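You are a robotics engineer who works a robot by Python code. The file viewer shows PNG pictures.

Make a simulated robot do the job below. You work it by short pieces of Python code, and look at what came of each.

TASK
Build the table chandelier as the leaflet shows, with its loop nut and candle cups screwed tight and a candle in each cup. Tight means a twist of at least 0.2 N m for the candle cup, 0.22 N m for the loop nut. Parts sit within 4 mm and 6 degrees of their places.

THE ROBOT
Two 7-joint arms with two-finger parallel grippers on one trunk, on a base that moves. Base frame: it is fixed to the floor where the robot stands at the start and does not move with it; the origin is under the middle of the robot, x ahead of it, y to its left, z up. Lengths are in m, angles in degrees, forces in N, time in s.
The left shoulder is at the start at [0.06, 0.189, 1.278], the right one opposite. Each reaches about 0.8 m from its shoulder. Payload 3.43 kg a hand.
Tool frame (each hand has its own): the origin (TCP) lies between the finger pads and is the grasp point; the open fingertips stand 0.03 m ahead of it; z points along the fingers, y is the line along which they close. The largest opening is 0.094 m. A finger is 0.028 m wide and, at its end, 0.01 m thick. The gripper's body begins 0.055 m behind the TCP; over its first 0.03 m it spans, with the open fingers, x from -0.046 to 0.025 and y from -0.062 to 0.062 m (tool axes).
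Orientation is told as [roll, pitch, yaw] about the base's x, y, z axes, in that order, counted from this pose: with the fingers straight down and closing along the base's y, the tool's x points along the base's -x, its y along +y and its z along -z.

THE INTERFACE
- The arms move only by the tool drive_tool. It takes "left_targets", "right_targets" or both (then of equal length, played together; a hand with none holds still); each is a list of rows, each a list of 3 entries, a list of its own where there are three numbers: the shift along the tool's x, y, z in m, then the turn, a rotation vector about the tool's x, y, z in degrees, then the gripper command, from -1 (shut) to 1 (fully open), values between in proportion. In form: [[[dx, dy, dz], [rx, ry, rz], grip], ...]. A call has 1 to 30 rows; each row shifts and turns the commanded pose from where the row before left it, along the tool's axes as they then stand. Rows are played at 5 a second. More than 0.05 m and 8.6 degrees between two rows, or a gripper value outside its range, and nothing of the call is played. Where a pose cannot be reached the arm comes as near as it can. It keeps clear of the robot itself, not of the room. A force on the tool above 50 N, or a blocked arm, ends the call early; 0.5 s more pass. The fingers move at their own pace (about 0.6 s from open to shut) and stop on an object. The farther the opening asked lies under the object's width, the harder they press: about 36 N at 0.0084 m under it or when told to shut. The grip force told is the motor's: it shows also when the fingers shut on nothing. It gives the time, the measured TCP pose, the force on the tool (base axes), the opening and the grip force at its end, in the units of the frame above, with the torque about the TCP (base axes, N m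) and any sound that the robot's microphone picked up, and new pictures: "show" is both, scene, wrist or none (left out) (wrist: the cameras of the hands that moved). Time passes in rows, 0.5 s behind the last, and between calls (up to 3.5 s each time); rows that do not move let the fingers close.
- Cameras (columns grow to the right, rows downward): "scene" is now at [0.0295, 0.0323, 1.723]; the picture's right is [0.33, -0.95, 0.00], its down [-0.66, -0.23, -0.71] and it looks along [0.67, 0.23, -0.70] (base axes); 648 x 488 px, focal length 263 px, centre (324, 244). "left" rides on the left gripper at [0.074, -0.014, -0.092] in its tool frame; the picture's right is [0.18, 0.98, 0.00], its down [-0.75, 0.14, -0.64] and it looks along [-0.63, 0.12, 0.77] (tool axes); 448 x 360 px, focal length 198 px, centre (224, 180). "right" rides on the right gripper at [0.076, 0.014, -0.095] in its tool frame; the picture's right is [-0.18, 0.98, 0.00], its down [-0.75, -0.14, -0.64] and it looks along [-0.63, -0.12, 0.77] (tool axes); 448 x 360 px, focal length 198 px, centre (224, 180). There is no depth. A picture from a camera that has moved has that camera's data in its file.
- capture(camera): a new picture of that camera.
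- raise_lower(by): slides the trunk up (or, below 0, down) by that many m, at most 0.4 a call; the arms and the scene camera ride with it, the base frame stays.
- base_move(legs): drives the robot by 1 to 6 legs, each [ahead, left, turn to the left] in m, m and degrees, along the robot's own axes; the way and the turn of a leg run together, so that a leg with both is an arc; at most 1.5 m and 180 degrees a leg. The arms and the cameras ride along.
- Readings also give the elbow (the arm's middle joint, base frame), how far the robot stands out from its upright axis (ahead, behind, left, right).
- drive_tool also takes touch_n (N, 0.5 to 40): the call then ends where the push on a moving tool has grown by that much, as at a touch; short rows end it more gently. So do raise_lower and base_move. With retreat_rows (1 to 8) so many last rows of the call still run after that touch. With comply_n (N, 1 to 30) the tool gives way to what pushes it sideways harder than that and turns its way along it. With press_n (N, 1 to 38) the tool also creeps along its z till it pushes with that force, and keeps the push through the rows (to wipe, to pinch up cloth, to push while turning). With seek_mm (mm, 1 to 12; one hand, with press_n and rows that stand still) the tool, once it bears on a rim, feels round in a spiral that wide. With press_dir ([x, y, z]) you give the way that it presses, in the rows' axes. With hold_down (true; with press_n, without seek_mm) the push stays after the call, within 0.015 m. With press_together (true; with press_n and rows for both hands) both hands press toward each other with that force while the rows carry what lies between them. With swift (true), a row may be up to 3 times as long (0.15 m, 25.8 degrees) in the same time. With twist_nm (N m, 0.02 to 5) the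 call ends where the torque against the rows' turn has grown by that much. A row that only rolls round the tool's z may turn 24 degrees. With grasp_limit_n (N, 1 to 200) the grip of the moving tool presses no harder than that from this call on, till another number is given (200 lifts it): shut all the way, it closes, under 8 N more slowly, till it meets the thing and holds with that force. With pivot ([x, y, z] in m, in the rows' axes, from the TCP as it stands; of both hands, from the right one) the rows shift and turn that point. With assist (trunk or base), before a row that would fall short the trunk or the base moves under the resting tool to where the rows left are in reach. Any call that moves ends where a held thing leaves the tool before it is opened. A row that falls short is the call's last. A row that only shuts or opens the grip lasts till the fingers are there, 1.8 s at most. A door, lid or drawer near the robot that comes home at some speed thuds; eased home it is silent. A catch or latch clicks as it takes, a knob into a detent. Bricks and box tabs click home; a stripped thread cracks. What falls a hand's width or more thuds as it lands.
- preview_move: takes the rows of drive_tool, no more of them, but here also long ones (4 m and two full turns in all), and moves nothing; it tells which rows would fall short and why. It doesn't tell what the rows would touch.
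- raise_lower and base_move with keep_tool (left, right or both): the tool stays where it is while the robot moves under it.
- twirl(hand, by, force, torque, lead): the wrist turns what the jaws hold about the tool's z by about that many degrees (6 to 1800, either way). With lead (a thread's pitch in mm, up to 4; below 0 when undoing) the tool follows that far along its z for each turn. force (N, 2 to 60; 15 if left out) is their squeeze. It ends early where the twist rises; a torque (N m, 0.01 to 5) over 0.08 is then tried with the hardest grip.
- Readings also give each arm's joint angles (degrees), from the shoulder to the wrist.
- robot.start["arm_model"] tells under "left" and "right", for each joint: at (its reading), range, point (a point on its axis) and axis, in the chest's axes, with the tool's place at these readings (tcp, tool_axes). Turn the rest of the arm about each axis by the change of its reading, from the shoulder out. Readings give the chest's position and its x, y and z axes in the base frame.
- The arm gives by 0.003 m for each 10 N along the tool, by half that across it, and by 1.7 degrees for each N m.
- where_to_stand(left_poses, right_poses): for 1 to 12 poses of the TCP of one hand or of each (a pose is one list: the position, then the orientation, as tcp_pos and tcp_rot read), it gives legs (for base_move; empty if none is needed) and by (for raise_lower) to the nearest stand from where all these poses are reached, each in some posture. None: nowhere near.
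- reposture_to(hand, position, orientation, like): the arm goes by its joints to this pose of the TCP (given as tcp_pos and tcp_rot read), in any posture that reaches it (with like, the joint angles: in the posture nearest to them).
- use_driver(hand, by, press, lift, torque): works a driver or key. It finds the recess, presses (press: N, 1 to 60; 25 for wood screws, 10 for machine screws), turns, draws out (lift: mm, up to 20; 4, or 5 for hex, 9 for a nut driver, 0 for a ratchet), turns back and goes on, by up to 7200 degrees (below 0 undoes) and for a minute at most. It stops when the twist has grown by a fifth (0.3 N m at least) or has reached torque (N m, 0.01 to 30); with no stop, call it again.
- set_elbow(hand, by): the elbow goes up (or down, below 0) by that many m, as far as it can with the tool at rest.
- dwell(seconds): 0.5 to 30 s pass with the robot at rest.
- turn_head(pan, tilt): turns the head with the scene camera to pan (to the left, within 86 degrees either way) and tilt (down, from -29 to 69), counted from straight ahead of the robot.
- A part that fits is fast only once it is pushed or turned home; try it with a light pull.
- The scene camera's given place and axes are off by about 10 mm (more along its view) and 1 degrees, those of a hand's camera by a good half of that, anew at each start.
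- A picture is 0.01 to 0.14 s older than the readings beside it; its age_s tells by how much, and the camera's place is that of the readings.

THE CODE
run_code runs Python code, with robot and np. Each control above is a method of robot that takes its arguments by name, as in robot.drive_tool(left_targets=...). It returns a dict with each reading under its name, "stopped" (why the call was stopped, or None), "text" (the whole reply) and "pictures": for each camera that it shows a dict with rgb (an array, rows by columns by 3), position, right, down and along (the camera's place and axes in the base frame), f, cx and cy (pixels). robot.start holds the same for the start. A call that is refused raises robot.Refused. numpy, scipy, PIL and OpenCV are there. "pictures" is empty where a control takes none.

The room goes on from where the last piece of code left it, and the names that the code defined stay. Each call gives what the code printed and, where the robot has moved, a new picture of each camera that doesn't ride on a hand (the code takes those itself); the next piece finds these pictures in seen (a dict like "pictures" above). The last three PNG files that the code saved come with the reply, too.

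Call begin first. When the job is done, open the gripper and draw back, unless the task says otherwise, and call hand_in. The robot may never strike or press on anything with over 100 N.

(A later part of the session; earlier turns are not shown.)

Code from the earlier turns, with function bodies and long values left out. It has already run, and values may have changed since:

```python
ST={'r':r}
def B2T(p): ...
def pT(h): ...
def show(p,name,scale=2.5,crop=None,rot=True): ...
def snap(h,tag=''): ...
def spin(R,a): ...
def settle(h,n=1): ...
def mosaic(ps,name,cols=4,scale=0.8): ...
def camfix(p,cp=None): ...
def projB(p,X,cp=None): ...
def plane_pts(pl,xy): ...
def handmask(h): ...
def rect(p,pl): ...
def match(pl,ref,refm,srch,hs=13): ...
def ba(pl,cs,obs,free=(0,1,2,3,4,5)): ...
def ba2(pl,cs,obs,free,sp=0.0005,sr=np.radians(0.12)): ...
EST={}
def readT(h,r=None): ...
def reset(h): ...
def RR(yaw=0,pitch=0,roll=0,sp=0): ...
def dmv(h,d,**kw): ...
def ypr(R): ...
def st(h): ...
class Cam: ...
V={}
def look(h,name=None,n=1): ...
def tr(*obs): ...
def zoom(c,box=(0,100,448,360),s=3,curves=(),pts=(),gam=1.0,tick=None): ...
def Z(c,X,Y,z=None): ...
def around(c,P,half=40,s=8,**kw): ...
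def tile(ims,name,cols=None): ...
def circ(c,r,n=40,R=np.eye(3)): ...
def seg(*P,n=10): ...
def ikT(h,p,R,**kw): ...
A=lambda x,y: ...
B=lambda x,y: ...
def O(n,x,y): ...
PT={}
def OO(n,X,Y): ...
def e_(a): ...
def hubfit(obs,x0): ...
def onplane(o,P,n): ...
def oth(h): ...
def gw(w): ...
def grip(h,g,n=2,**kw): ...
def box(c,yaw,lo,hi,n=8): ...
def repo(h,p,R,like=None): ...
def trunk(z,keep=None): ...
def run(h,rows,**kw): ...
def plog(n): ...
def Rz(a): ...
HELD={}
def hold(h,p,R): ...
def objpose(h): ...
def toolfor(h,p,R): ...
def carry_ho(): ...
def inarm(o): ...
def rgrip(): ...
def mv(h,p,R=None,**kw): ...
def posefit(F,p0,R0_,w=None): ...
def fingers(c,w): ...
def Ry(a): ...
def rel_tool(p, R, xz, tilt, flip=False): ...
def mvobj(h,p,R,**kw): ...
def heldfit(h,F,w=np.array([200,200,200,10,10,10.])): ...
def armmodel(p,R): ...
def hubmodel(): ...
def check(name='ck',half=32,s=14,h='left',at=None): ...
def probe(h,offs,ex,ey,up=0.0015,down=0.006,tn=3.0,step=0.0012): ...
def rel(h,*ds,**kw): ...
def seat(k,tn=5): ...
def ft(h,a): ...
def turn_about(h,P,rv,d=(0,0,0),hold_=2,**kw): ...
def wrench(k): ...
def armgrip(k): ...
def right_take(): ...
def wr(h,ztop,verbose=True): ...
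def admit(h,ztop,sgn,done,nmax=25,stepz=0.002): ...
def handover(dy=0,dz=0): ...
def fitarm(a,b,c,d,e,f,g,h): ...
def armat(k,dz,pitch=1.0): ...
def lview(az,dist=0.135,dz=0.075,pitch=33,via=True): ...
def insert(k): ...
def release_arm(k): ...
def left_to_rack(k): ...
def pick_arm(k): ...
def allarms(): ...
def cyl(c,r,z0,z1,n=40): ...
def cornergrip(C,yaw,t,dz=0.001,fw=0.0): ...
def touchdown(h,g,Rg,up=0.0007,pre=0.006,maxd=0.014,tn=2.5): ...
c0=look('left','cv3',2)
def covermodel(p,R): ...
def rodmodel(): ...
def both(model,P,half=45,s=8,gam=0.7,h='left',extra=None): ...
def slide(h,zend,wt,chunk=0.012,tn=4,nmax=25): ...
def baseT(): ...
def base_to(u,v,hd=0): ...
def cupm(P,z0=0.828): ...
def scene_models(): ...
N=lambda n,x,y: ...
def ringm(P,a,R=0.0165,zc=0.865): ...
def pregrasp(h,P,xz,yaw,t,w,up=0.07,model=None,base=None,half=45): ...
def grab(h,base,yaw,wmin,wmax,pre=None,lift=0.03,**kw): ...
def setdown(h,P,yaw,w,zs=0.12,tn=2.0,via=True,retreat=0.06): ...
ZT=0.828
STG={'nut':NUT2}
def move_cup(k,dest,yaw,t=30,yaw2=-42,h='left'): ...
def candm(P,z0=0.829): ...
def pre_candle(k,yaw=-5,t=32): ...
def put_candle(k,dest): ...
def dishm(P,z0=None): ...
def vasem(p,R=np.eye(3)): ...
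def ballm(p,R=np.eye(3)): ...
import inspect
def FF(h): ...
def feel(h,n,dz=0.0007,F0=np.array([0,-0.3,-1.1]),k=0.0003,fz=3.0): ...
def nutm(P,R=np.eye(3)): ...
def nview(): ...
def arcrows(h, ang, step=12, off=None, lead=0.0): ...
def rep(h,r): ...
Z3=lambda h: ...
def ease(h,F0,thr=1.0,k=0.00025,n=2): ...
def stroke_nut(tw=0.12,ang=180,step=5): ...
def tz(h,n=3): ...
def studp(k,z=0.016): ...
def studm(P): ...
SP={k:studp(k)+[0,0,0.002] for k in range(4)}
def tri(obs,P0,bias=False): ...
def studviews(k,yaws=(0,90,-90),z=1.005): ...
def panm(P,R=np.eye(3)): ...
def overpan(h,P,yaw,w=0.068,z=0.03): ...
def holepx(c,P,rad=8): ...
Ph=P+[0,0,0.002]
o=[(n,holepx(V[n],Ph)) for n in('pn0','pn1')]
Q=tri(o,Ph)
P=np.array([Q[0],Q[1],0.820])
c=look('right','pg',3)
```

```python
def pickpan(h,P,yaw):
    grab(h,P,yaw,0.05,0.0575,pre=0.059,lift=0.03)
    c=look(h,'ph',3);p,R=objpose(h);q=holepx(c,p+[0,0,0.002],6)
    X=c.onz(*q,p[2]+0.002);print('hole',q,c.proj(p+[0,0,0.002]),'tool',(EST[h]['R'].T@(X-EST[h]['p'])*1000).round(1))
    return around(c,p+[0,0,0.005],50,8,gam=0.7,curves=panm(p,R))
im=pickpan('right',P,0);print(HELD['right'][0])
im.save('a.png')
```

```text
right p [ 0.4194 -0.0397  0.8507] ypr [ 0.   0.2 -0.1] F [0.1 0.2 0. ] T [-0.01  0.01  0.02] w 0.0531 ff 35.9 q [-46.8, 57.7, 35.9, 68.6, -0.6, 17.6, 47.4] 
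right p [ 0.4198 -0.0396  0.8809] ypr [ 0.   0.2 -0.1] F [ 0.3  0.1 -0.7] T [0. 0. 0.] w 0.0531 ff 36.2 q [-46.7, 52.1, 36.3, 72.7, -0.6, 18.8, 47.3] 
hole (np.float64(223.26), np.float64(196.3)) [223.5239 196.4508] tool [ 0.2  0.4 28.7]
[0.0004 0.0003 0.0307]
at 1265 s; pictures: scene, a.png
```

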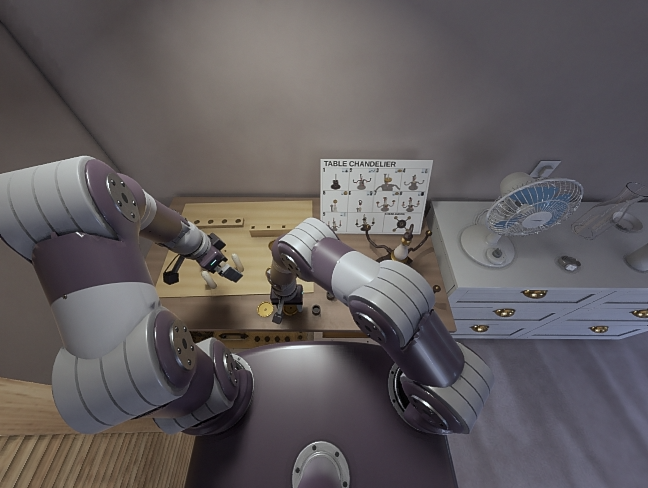

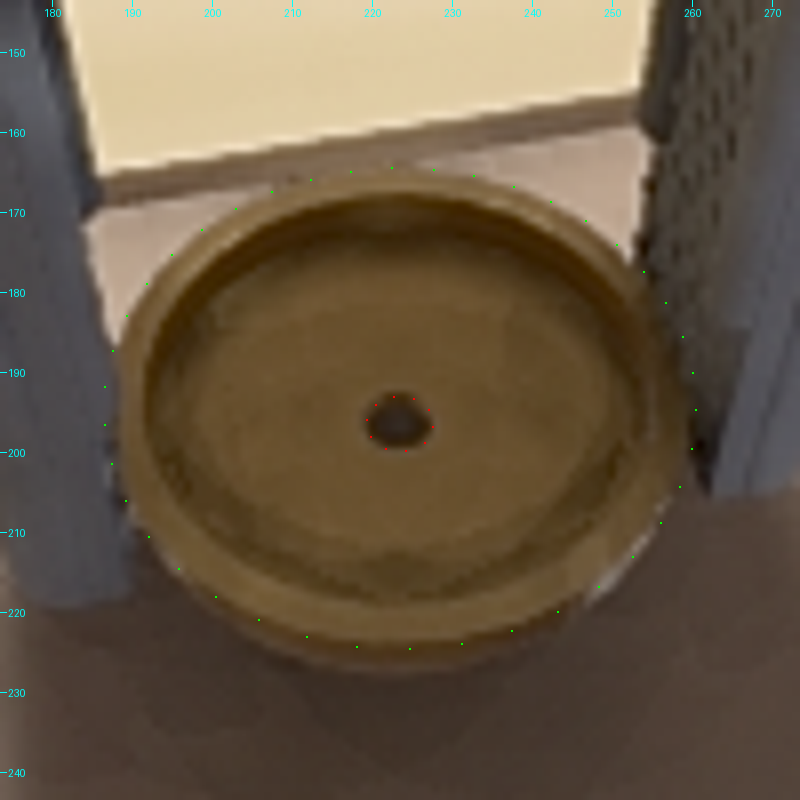

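```python
HELD['right']=(np.array([0.0002,0.0002,0.0307]),HELD['right'][1])
def panview(h,k,name='a.png'):
    c=look(h,'ph',3);p,R=objpose(h);P=SP[k]
    print('obj-SP',((p-P)*1000).round(1),'F',FF(h))
    im=around(c,p+[0,0,0.002],18,20,gam=0.7,curves=[panm(p,R)[1],circ(P+[0,0,0.0085],0.002,10)])
    if name:im.save(name)
    return im
mv('right',[0.41,-0.06,1.05])
mv('right',[0.39,-0.40,1.05])
k=2;P=SP[k]
mvobj('right',P+[0,0,0.05],Rz(0));mvobj('right',P+[0,0,0.02],Rz(0),step=0.015,hold=1);mvobj('right',P+[0,0,0.0115],Rz(0),step=0.004,hold=2,touch_n=2)
panview('right',k);st('right')
```

```text
obj-SP [ 0.3  0.5 11.1] F [ 0.   0.2 -0.6]
right p [ 0.4433 -0.5078  0.9919] ypr [-0.   0.2  0. ] F [-0.5  0.2 -0.4] T [-0.   -0.02 -0.02] w 0.0531 ff 36.0 q [29.6, 25.2, 40.2, 95.8, 0.3, 18.6, -29.8]
at 1273 s; pictures: scene, a.png
```

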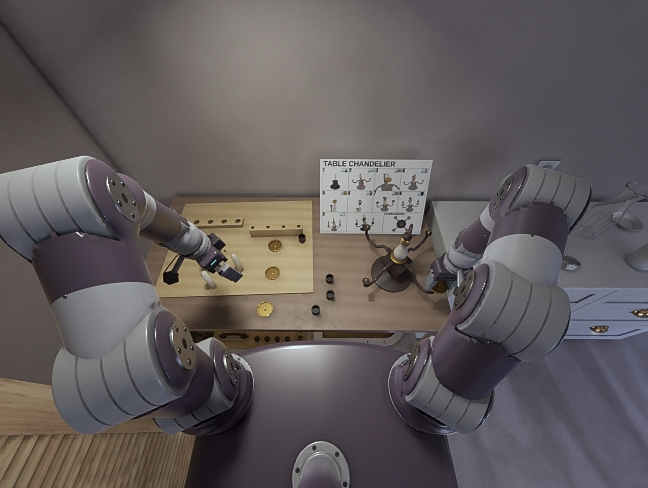

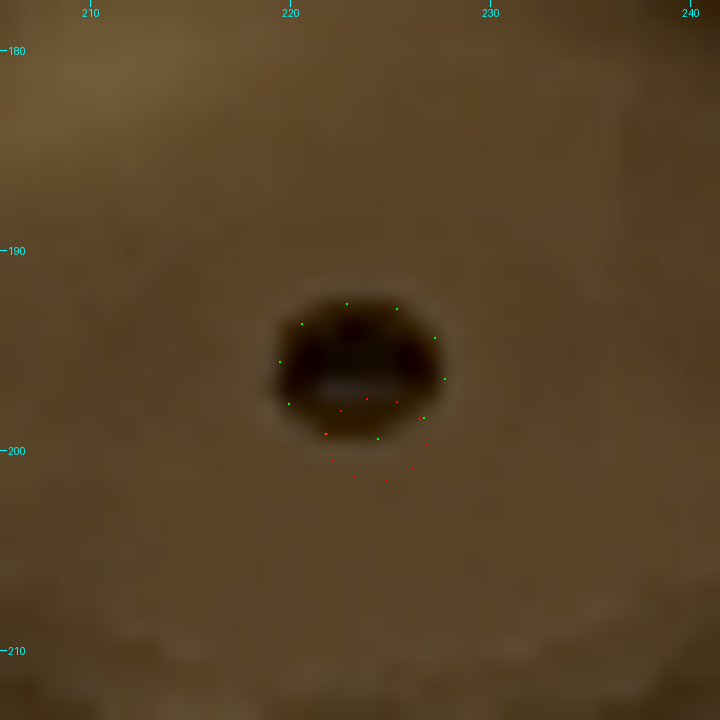

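```python
def lower(h,zend,F0,dz=0.001,nmax=22,fz=1.5,fl=0.9,k=0.0003):
    hard=0
    for i in range(nmax):
        F=FF(h)-F0;z=objpose(h)[0][2]
        d=np.r_[np.clip(F[:2]*k,-0.0006,0.0006),-dz if F[2]<fz else 0]
        if np.linalg.norm(F[:2])<fl:d[:2]=0
        if F[2]>=fz:
            hard+=1
            if z-zend<0.0025 and np.linalg.norm(F[:2])<2*fl:return True
            if hard>2:return False
        r=rel(h,d,[0,0,0],[0,0,0],[0,0,0]);print((d*1000).round(1),(FF(h)-F0).round(1),'z-zend %.1f'%((objpose(h)[0][2]-zend)*1000))
        if objpose(h)[0][2]<zend-0.003:return False
    return False
ok=lower('right',SP[2][2],np.array([0,0.1,-0.6]),nmax=6);print(ok)
panview('right',2)
```

```text
[ 0.  0. -1.] [0.5 0.1 0.6] z-zend 10.2
[ 0.  0. -1.] [0.3 0.1 0.3] z-zend 9.2
[ 0.  0. -1.] [-0.2  0.1  0.5] z-zend 8.4
[ 0.  0. -1.] [-0.  -0.3  0.1] z-zend 7.5
[ 0.  0. -1.] [ 0.1 -0.2  0.6] z-zend 6.7
[ 0.  0. -1.] [-0.1 -0.1  0.3] z-zend 5.9
False
obj-SP [-0.2  0.7  5.9] F [-0.1  0.  -0.3]
at 1279 s; pictures: scene, a.png
```

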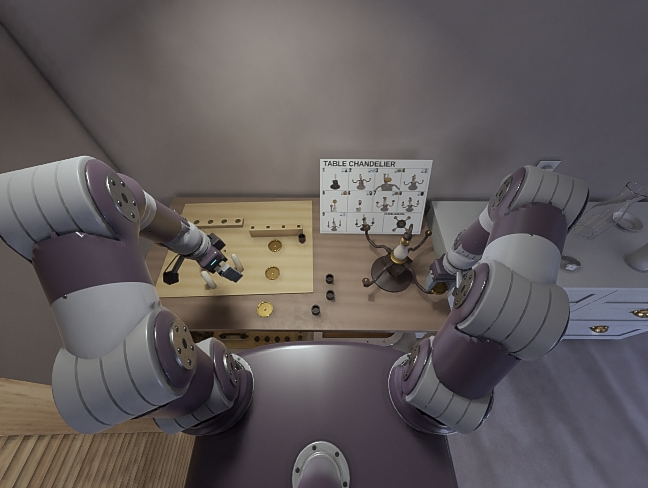

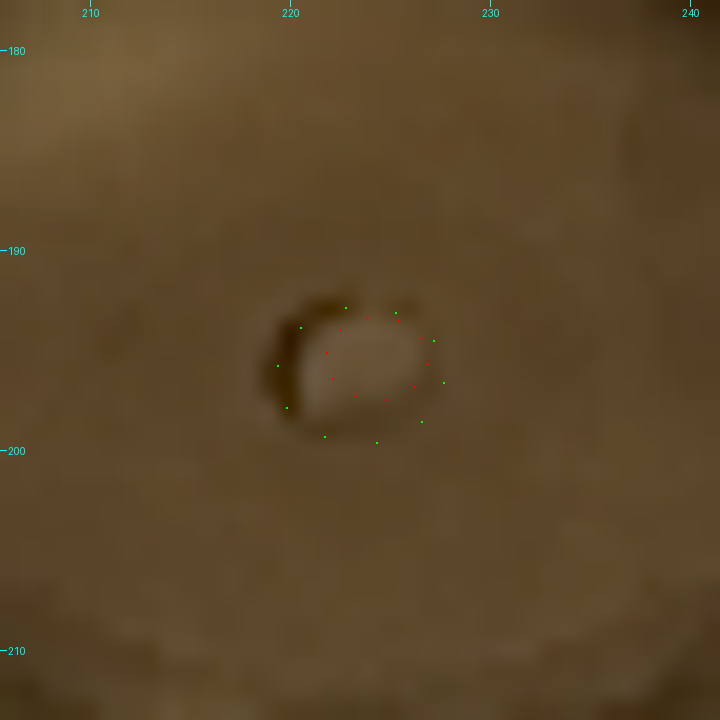

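```python
rel('right',[0,-0.0004,-0.001],[0,0,0],[0,0,0])
ok=lower('right',SP[2][2],np.array([0,0.0,-0.3]),nmax=10);print(ok)
panview('right',2,None).save('a.png')
if ok:
    grip('right',gw(0.058),2);grip('right',gw(0.068),2)
    r=rel('right',*[[0,0,0.008]]*4,[0,0,0],touch_n=3);c=look('right','pd',3)
    around(c,SP[2],45,8,gam=0.7,curves=panm(SP[2])).save('b.png')
```

```text
[ 0.  0. -1.] [0.4 0.4 0.2] z-zend 3.9
[ 0.  0. -1.] [-0.2 -0.  -0.2] z-zend 2.8
[ 0.  0. -1.] [ 0.1 -0.  -0.2] z-zend 1.8
[ 0.  0. -1.] [-0.1  0.1  1.1] z-zend 1.0
[ 0.  0. -1.] [-0.2 -0.3  2.7] z-zend 0.1
True
obj-SP [-0.3  0.6  0.1] F [-0.2 -0.3  2.4]
at 1287 s; pictures: scene, a.png, b.png
```

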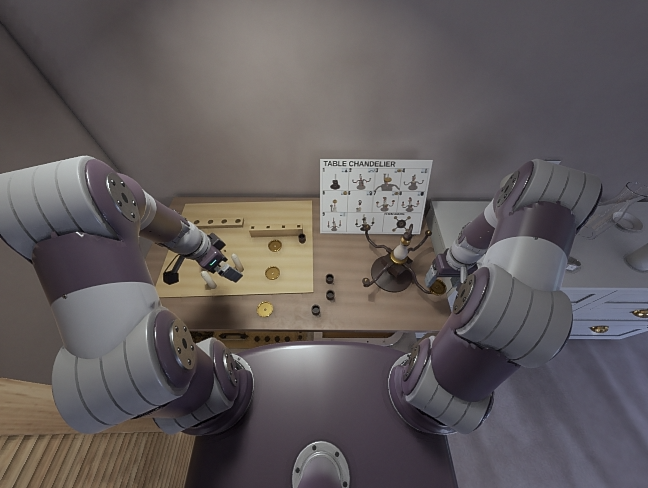

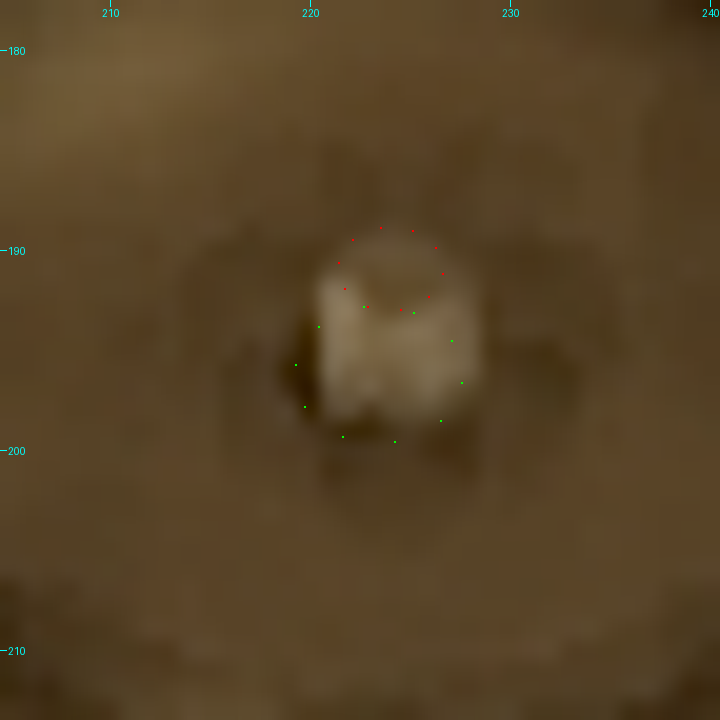

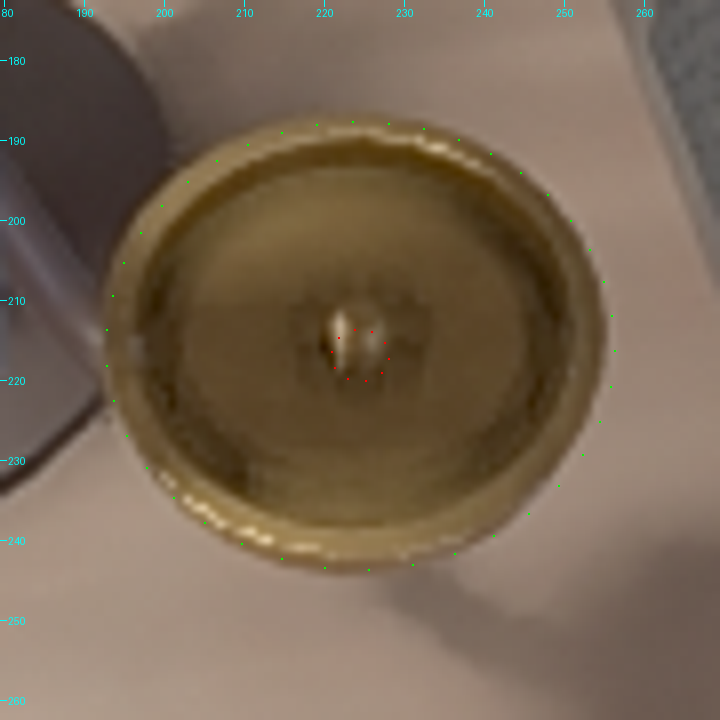

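```python
mv('left',[0.52,0.24,1.13],RR(-20,15));st('left');print(B2T(ST['r']['left_elbow']))
def fetchpan(h,P,yaw,yaw2):
    P=np.array(P,float)
    mv(h,[P[0],P[1],P[2]+0.13],RR(yaw2,0),grip=gw(0.068))
    o=[]
    for i,y in enumerate((yaw2,yaw)):
        mv(h,[P[0],P[1],P[2]+0.0315+0.02],RR(y,0),step=0.02,hold=1);mv(h,[P[0],P[1],P[2]+0.0315+0.02],RR(y,0),hold=1)
        c=look(h,'pn%d'%i,3);o.append(('pn%d'%i,holepx(c,P+[0,0,0.002])))
    Q=tri(o,P+[0,0,0.002]);assert np.linalg.norm(Q-P-[0,0,0.002])<0.005
    P=np.array([Q[0],Q[1],P[2]])
    grip(h,gw(0.064),1)
    r=touchdown(h,P+[0,0,0.0305],RR(yaw,0),up=0.0008);assert r is not None and abs(EST[h]['p'][2]-P[2]-0.0308)<0.0025
    im=pickpan(h,P,yaw)
    return im
mv('right',[0.40,-0.46,1.06]);mv('right',[0.39,-0.10,1.06],RR(-45,0))
P=STG['dD'].copy();P[2]=0.82
fetchpan('right',P,0,-70).save('a.png');print(HELD['right'][0])
```

```text
left p [0.5192 0.2403 1.1302] ypr [-20.  15.   0.] F [ 0.1 -0.4  1.3] T [-0.   -0.02 -0.01] w 0.0942 ff 0.0 q [33.5, 15.0, 31.9, 89.6, 20.5, 36.2, -69.3] 
[0.2874 0.1433 1.5005]
SHORT right [ 0.0009  0.0038 -0.0016]
tri [0.4244 0.0527 0.8221] res [ 0.  0.  0. -0.]
touch True [-0.0009  0.0004 -0.0005]
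right p [0.4236 0.0532 0.8508] ypr [-0.2 -0.   0.2] F [0.1 0.2 0. ] T [-0.02  0.02  0.  ] w 0.0644 ff 0.1 q [-53.8, 71.1, 23.7, 52.9, 0.1, 32.0, 53.9] 
right p [0.4236 0.0532 0.8509] ypr [-0.2 -0.2 -0.1] F [0.2 0.6 0.1] T [-0.02 -0.02  0.  ] w 0.0536 ff 36.1 q [-53.8, 71.5, 23.4, 52.5, 0.2, 32.8, 53.8] 
right p [0.4239 0.0533 0.881 ] ypr [-0.2 -0.2 -0.1] F [-0.6 -0.6  0.4] T [ 0.02 -0.01 -0.03] w 0.0536 ff 35.8 q [-53.7, 65.6, 24.5, 56.7, 0.2, 33.3, 53.7] 
hole (np.float64(223.23), np.float64(195.96)) [223.964  195.0609] tool [-0.1  0.3 28.9]
[-0.0008 -0.0004  0.0309]
at 1308 s; pictures: scene, a.png
```

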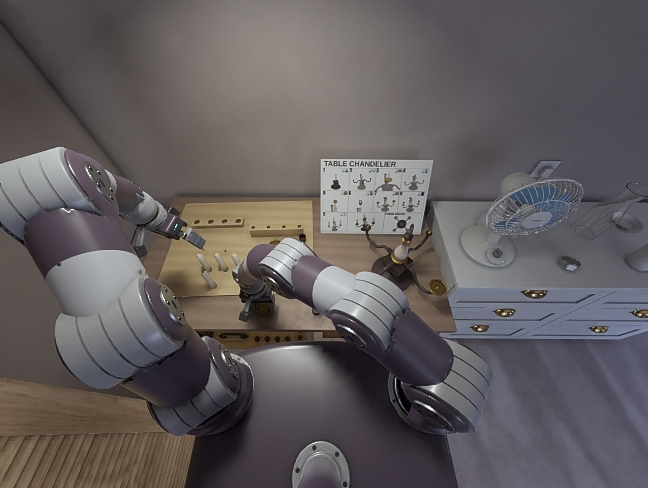

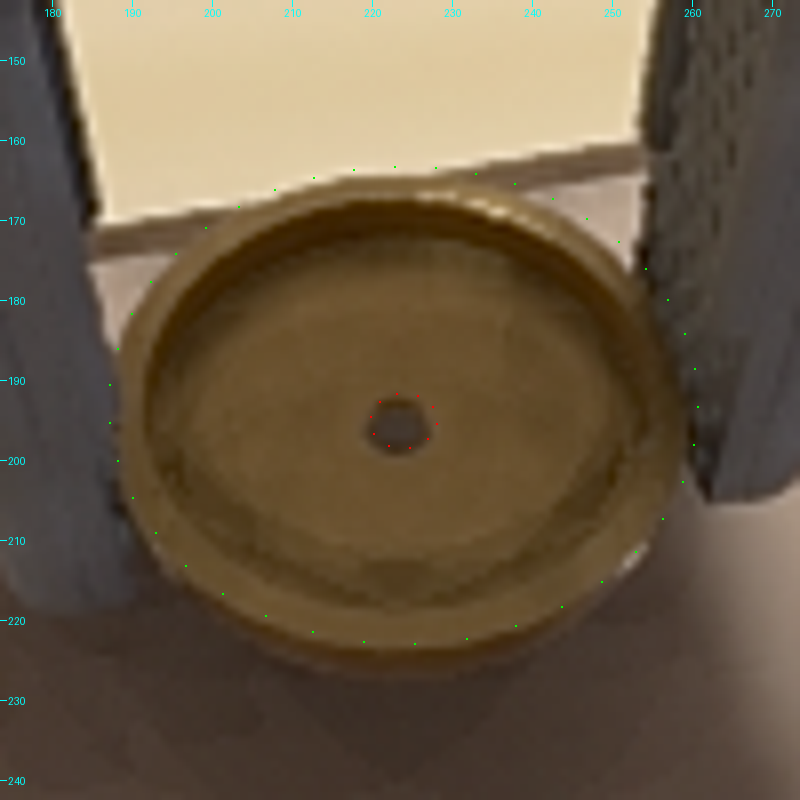

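```python
HELD['right']=(np.array([-0.0001,0.0003,0.0308]),HELD['right'][1])
def placepan(h,k,yaw):
    P=SP[k];Ro=Rz(yaw)
    mvobj(h,P+[0,0,0.06],Ro);mvobj(h,P+[0,0,0.02],Ro,step=0.015,hold=1);mvobj(h,P+[0,0,0.0115],Ro,step=0.004,hold=3,touch_n=2)
    d=P-objpose(h)[0];d[2]=-0.0005;rel(h,d,[0,0,0],[0,0,0],[0,0,0])
    F0=FF(h);i1=panview(h,k,None)
    ok=lower(h,P[2],F0,nmax=18);print(ok)
    i2=panview(h,k,None)
    ims=[i1,i2]
    if ok:
        grip(h,gw(0.058),2);grip(h,gw(0.068),2)
        r=rel(h,*[[0,0,0.008]]*4,[0,0,0],touch_n=3);c=look(h,'pd',3)
        ims.append(around(c,P,45,8,gam=0.7,curves=panm(P)))
    tile([i.resize((600,600)) for i in ims],'a.png');return ok
mv('right',[0.42,0.04,1.05])
placepan('right',1,0)
```

```text
obj-SP [-0.  -0.2 11.7] F [-0.1  0.2  0. ]
[ 0.  0. -1.] [ 0.2 -0.4 -0.2] z-zend 11.0
[ 0.  0. -1.] [ 0.5 -0.2 -0.4] z-zend 9.9
[ 0.  0. -1.] [ 0.2  0.  -0.3] z-zend 8.8
[ 0.  0. -1.] [-0.2 -0.3 -0.4] z-zend 7.9
[ 0.  0. -1.] [ 0.1 -0.1 -0.1] z-zend 6.9
[ 0.  0. -1.] [-0.2  0.  -0.3] z-zend 6.0
[ 0.  0. -1.] [ 0.   0.2 -0.2] z-zend 4.9
[ 0.  0. -1.] [-0.3  0.4 -0. ] z-zend 3.8
[ 0.  0. -1.] [ 0.4 -0.1 -0.2] z-zend 2.8
[ 0.  0. -1.] [ 0.3 -0.4 -0.7] z-zend 1.9
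[ 0.  0. -1.] [ 0.4 -0.4  0.6] z-zend 1.2
[ 0.  0. -1.] [ 0.4 -0.8  1.5] z-zend 0.5
True
obj-SP [ 0.4 -0.2  0.5] F [ 0.3 -0.6  1.5]
at 1329 s; pictures: scene, a.png
```

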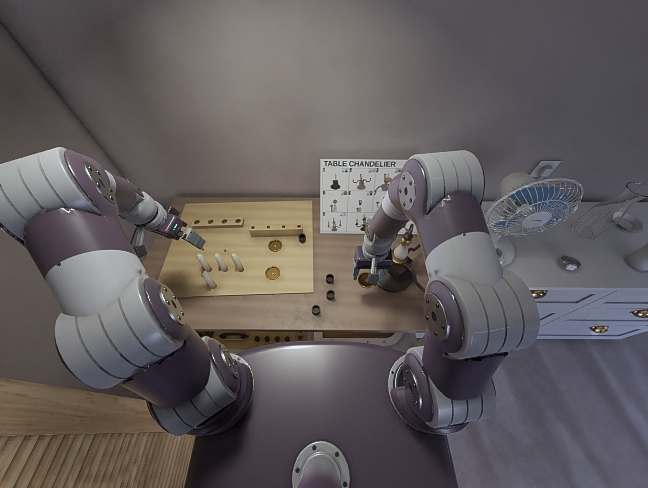

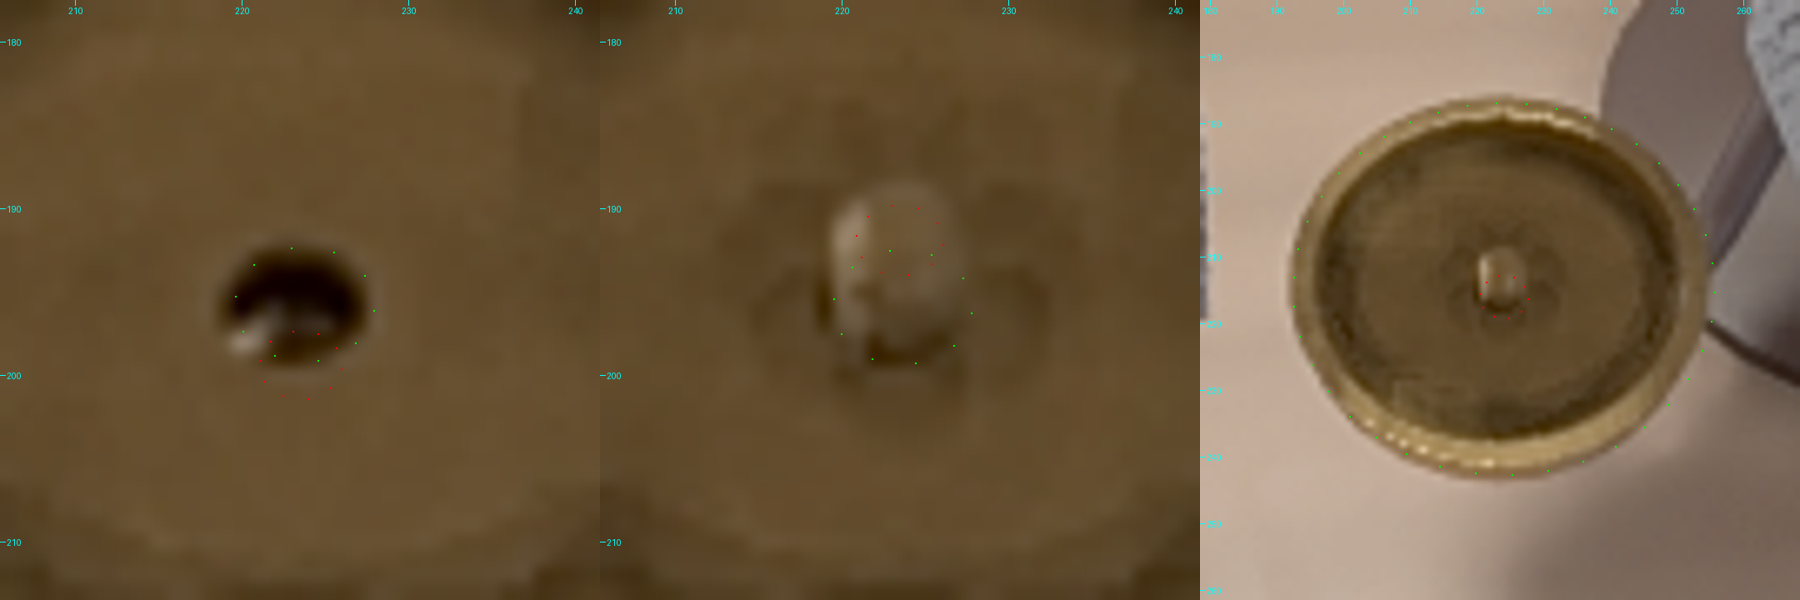

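```python
mv('right',[0.43,-0.30,1.08]);mv('right',[0.38,-0.46,1.16],RR(20,10))
trunk(1.20);st('left');st('right')
P=np.array([0.5636,0.0399,0.828])
mv('left',[0.55,0.06,1.05],RR(0,0),grip=gw(0.068))
mv('left',[P[0],P[1],0.90],RR(0,0),step=0.02,hold=1);st('left')
c=look('left','pn',3);around(c,P,60,6,gam=0.7,curves=panm(P)).save('a.png')
zoom(c,(0,100,448,360),3,gam=0.7,curves=panm([0.6884,0.043,0.828])).save('b.png')
```

```text
left p [0.5177 0.2396 1.0565] ypr [-20.   15.    0.1] F [ 1.  -0.5 -0.3] T [-0.02  0.02  0.03] w 0.0942 ff 0.2 q [33.5, 14.2, 35.7, 87.0, 20.6, 35.7, -69.6] 
right p [ 0.3841 -0.4601  1.0875] ypr [20.3 10.1  0. ] F [ 0.1  0.1 -0.5] T [-0.01  0.02  0.04] w 0.0682 ff 0.1 q [33.2, -10.0, 31.8, 122.9, 16.4, 30.2, -67.4] 
left p [0.5635 0.0382 0.9004] ypr [-0.2 -0.1 -0.4] F [0.2 0.5 0.2] T [-0.02  0.   -0.03] w 0.0679 ff 0.1 q [-0.3, 39.6, 35.8, 76.4, 0.9, 28.2, -0.9]
at 1338 s; pictures: scene, a.png, b.png
```

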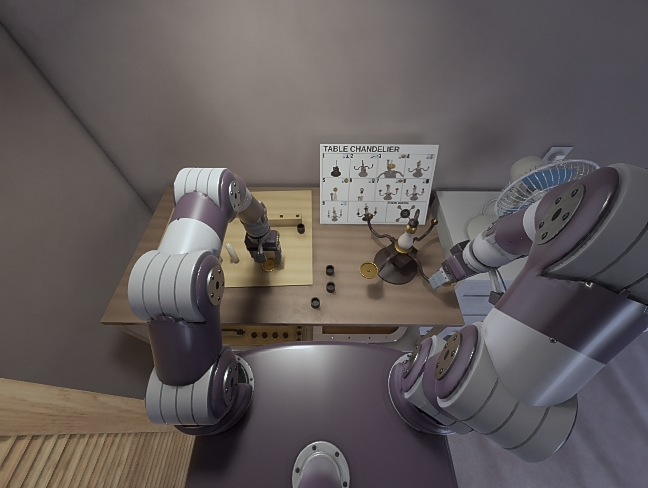

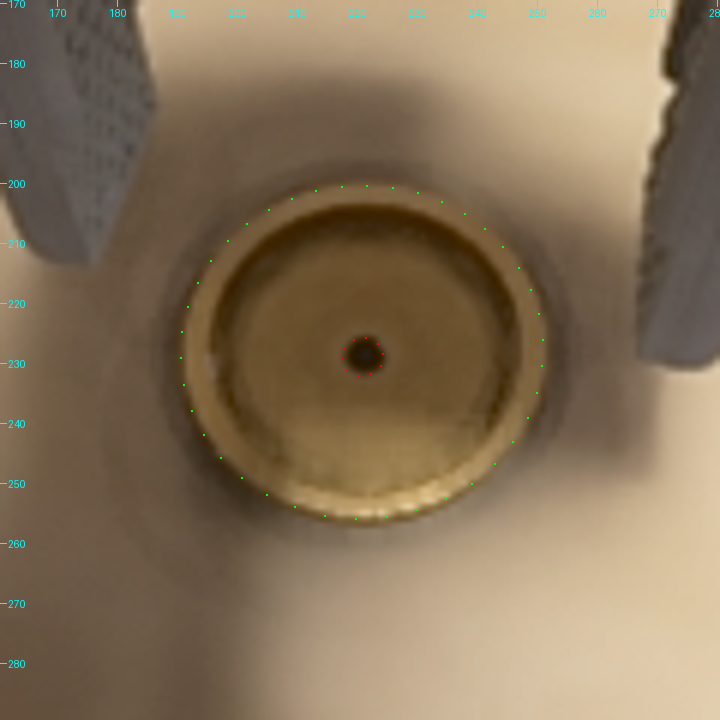

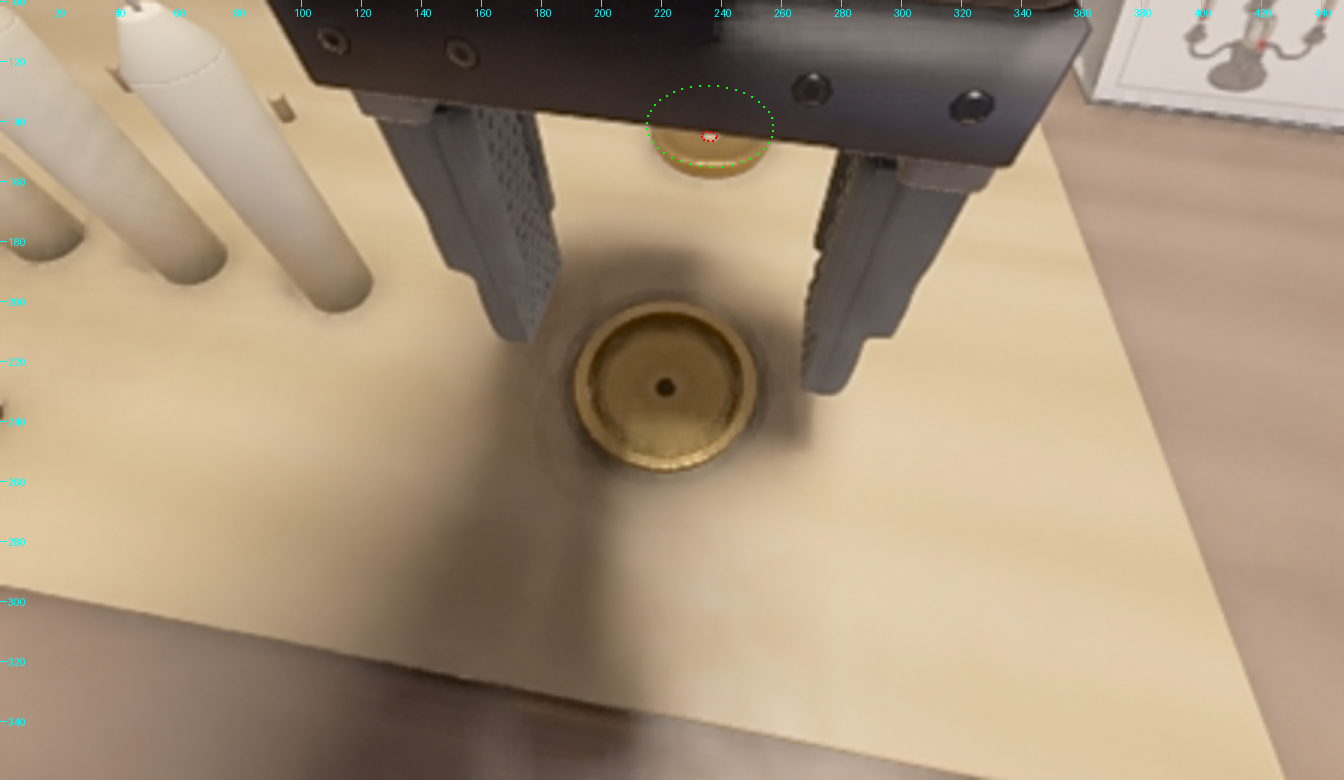

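```python
grip('left',gw(0.064),1)
r=touchdown('left',P+[0,0,0.0305],RR(0,0),up=0.0008)
im=pickpan('left',P,0)
Q=setdown('left',[0.42,-0.04,0.82],0,0.066,zs=0.06);STG['dA']=Q
tile([im,around(V['sd2'],Q,50,8,gam=0.7,curves=panm([Q[0],Q[1],0.82]))],'a.png')
P=np.array([0.6884,0.043,0.828])
mv('left',[0.55,0.0,0.97],RR(0,0),grip=gw(0.068));mv('left',[P[0],P[1],0.96],RR(0,0))
mv('left',[P[0],P[1],0.90],RR(0,0),step=0.02,hold=1,touch_n=5);st('left')
c=look('left','pn',3);around(c,P,90,4,gam=0.7,curves=panm(P)).save('b.png')
```

```text
touch True [ 0.      0.0004 -0.0001]
left p [0.564  0.0412 0.8589] ypr [ 0.  -0.2 -0.1] F [-0.7  0.1  0.6] T [-0.02  0.03  0.01] w 0.0637 ff 0.0 q [0.0, 46.7, 36.2, 72.0, 0.5, 25.3, -0.5] 
left p [0.5642 0.0417 0.8589] ypr [-0.  -0.2 -0. ] F [-0.3  0.1  0.7] T [-0.01  0.01  0.02] w 0.0532 ff 35.8 q [0.0, 46.6, 36.2, 72.0, 0.3, 25.3, -0.3] 
left p [0.5647 0.0417 0.8889] ypr [-0.  -0.2 -0. ] F [-0.4 -0.3 -0.5] T [ 0.03 -0.01 -0.01] w 0.0532 ff 36.0 q [0.0, 41.7, 35.8, 75.1, 0.3, 27.5, -0.3] 
hole (np.float64(223.17), np.float64(207.16)) [224.4597 206.9505] tool [ 0.9 -0.8 28.9]
SHORT left [ 0.002  -0.0015  0.0036]
touch True [ 0.4191 -0.0399  0.8194] [ 0.1 -0.  -0.2]
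left p [0.6889 0.0423 0.9003] ypr [-0.1 -0.1  0.1] F [-0.1  0.3  0.7] T [ 0.04 -0.04  0.  ] w 0.0686 ff 0.0 q [0.0, 72.7, 6.4, 49.8, -0.1, 51.1, -0.1]
at 1363 s; pictures: scene, a.png, b.png
```

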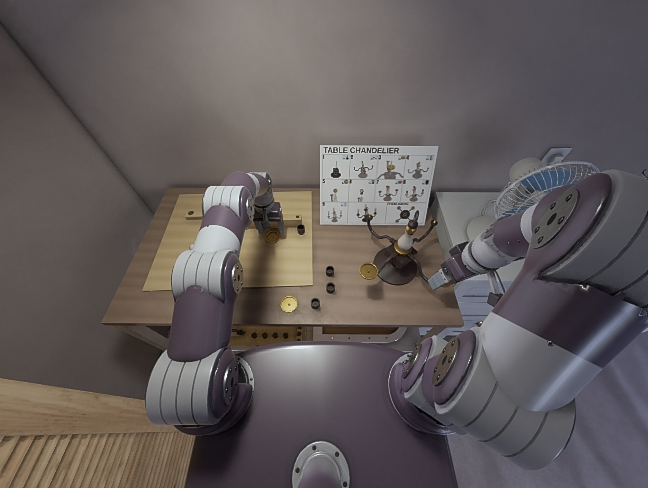

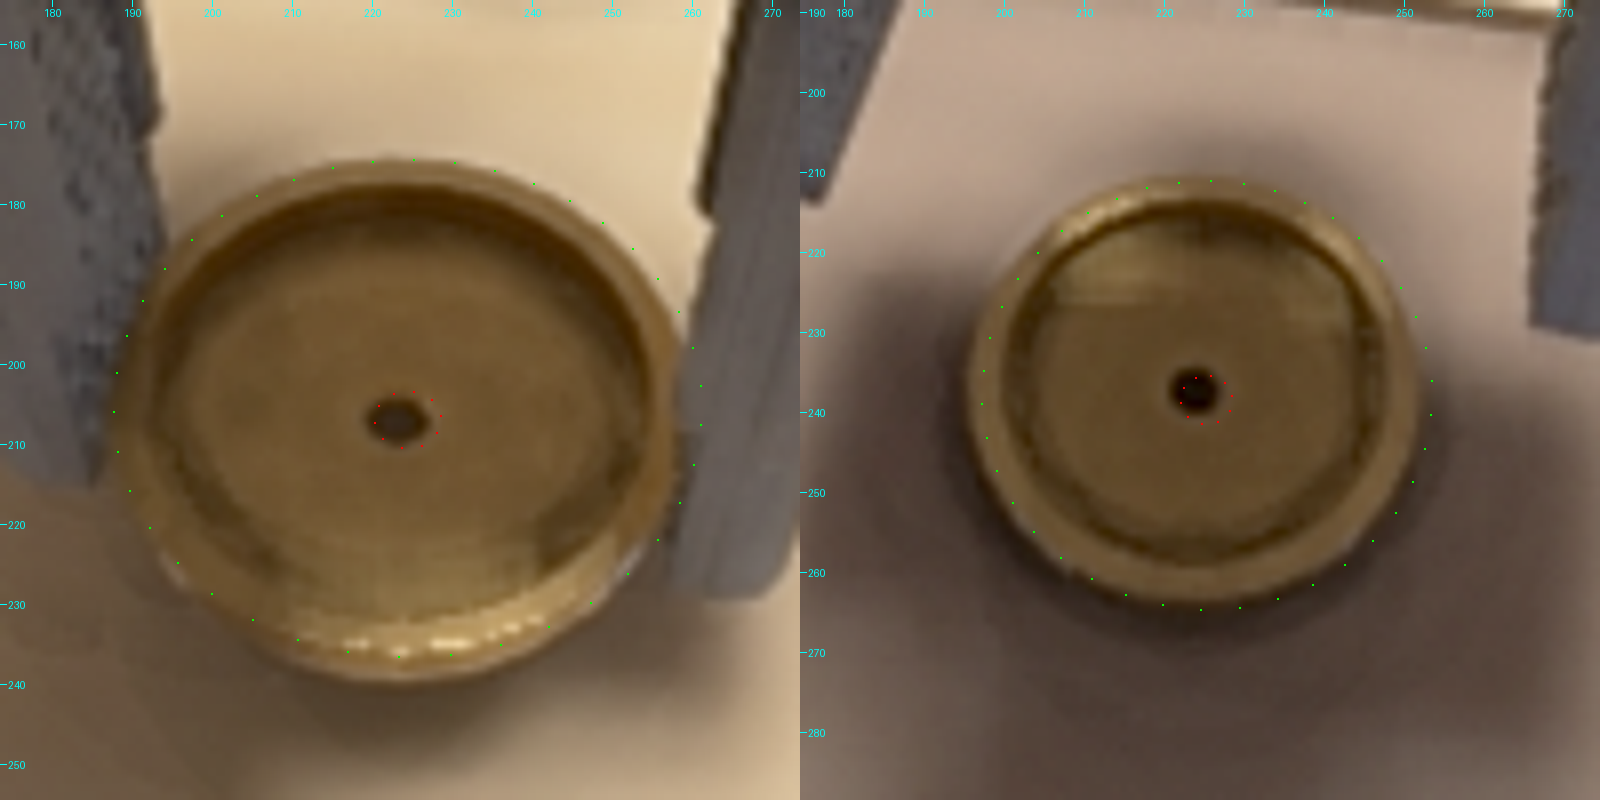

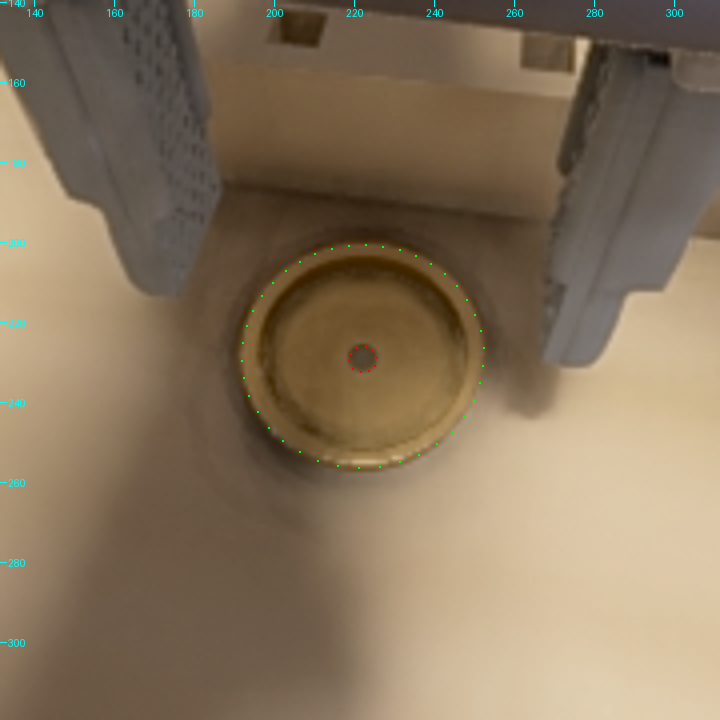

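```python
grip('left',gw(0.064),1)
mv('left',P+[0,0,0.045],RR(0,0),step=0.01,touch_n=4)
r=touchdown('left',P+[0,0,0.0305],RR(0,0),up=0.0008)
im=pickpan('left',P,0)
mv('left',[0.66,0.035,0.95],RR(0,0),step=0.02)
Q=setdown('left',[0.425,0.048,0.82],0,0.066,zs=0.07);STG['dB']=Q
tile([im,around(V['sd2'],Q,50,8,gam=0.7,curves=panm([Q[0],Q[1],0.82]))],'a.png')
P=np.array([*PT['cup1'][:2],ZT])
print(ikT('left',P+[0,0,0.05],RR(0,15)),ikT('left',P+[0,0,0.05],RR(0,25)))
mv('left',[0.50,0.0,1.0],RR(0,10),grip=gw(0.043));mv('left',P+[-0.05,0,0.13],RR(0,20),hold=1);st('left')
c=look('left','pn',3);around(c,P,70,5,gam=0.7,curves=[cupm(P)]).save('b.png')
```

```text
touch True [-0.      0.0001  0.    ]
left p [0.6884 0.0432 0.859 ] ypr [-0.1  0.1 -0.3] F [-0.8 -0.4  1.7] T [0.02 0.02 0.02] w 0.0644 ff 0.0 q [0.3, 79.2, 6.1, 45.3, 0.4, 49.2, -0.6] 
left p [0.6883 0.0433 0.8587] ypr [-0.2 -0.1 -0.2] F [-0.3 -0.1  0.9] T [-0.03 -0.   -0.02] w 0.0543 ff 36.0 q [0.2, 79.4, 5.8, 45.0, 0.3, 49.8, -0.5] 
left p [0.6883 0.0436 0.8882] ypr [-0.2 -0.1 -0.2] F [-0.  -0.2 -0.1] T [ 0.03  0.01 -0.02] w 0.0543 ff 36.3 q [0.3, 74.4, 6.5, 48.5, 0.3, 50.7, -0.6] 
hole (np.float64(223.56), np.float64(204.93)) [223.1659 205.4169] tool [-0.6 -0.4 28.7]
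touch True [0.424  0.0478 0.8198] [-0.   0.1  0.1]
(array([-12.,  71.,  13.,  51.,  -6.,  31.,  16.]), 0.0) (array([-12.,  62.,  26.,  53., -20.,  15.,  31.]), 0.0)
left p [ 0.6608 -0.0692  0.96  ] ypr [ 0.2 20.2  0.4] F [ 0.7 -0.2 -0.3] T [-0.01  0.02  0.  ] w 0.043 ff 0.1 q [-14.0, 42.5, 27.7, 71.4, -15.6, 19.5, 28.2]
at 1387 s; pictures: scene, a.png, b.png
```

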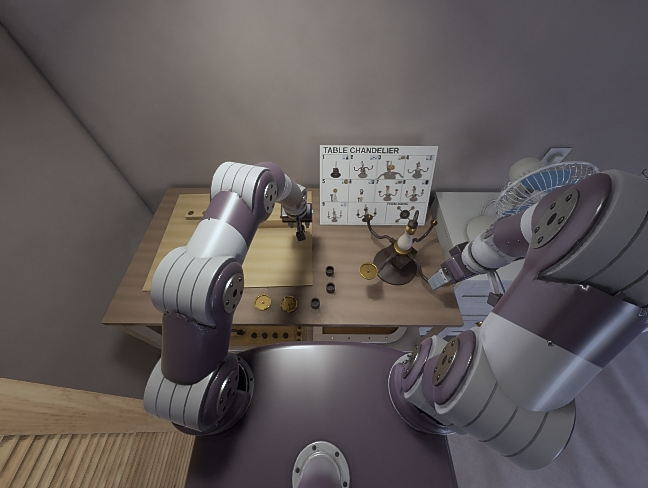

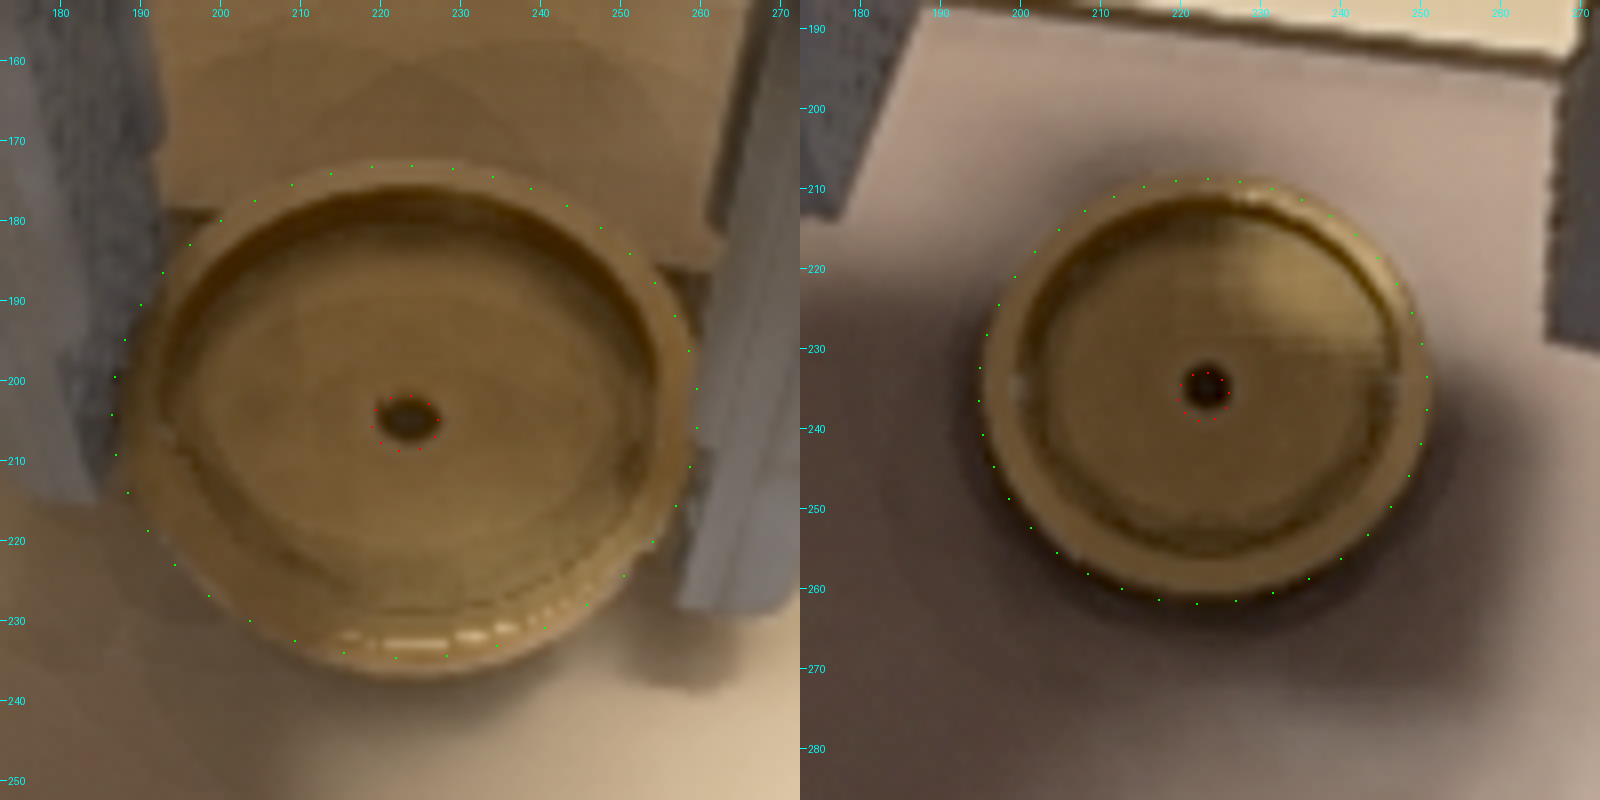

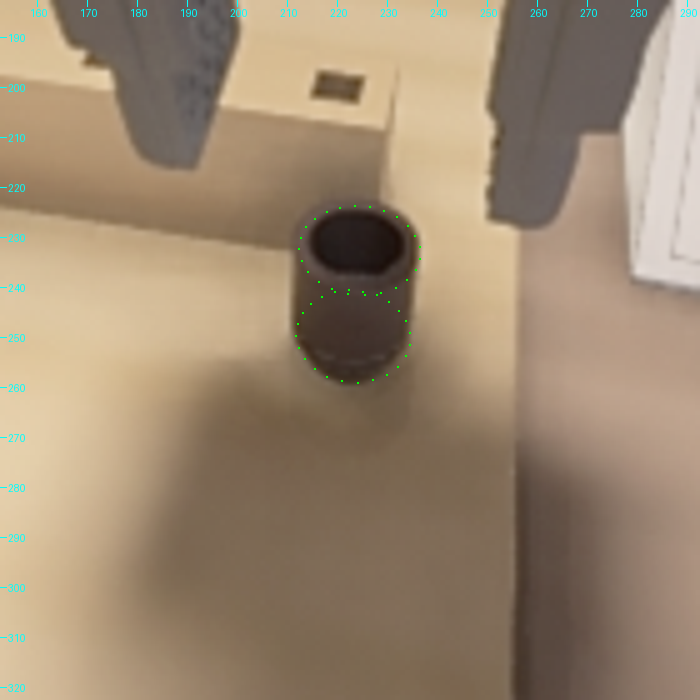

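```python
ims=move_cup('cup1',(0.60,-0.175),0,t=18,yaw2=-20)
tile(ims,'a.png');print(STG['cup1'])
```

```text
left p [ 0.7026 -0.0671  0.8718] ypr [ 0.2 17.9 -0.1] F [-0.2 -0.1 -0.1] T [0.02 0.01 0.02] w 0.043 ff 0.0 q [-12.3, 65.4, 20.5, 52.9, -9.2, 24.0, 20.5] 
err [-0.0003 -0.0004  0.0002]
left p [ 0.7023 -0.0674  0.8718] ypr [ 0.3 17.7  0. ] F [-0.8 -0.1 -0.1] T [-0.01  0.01  0.  ] w 0.0289 ff 35.9 q [-12.3, 65.5, 20.4, 52.8, -9.2, 24.2, 20.5] 
left p [ 0.702  -0.0669  0.9022] ypr [ 0.3 17.7  0. ] F [-0.4  0.2 -1.6] T [-0.    0.01 -0.02] w 0.0289 ff 36.2 q [-12.3, 60.3, 20.8, 56.1, -8.8, 25.5, 20.0] 
touch True [ 0.6006 -0.1744  0.82  ] [-20.    0.2   0. ]
[ 0.6006 -0.1744  0.82  ]
at 1410 s; pictures: scene, a.png
```

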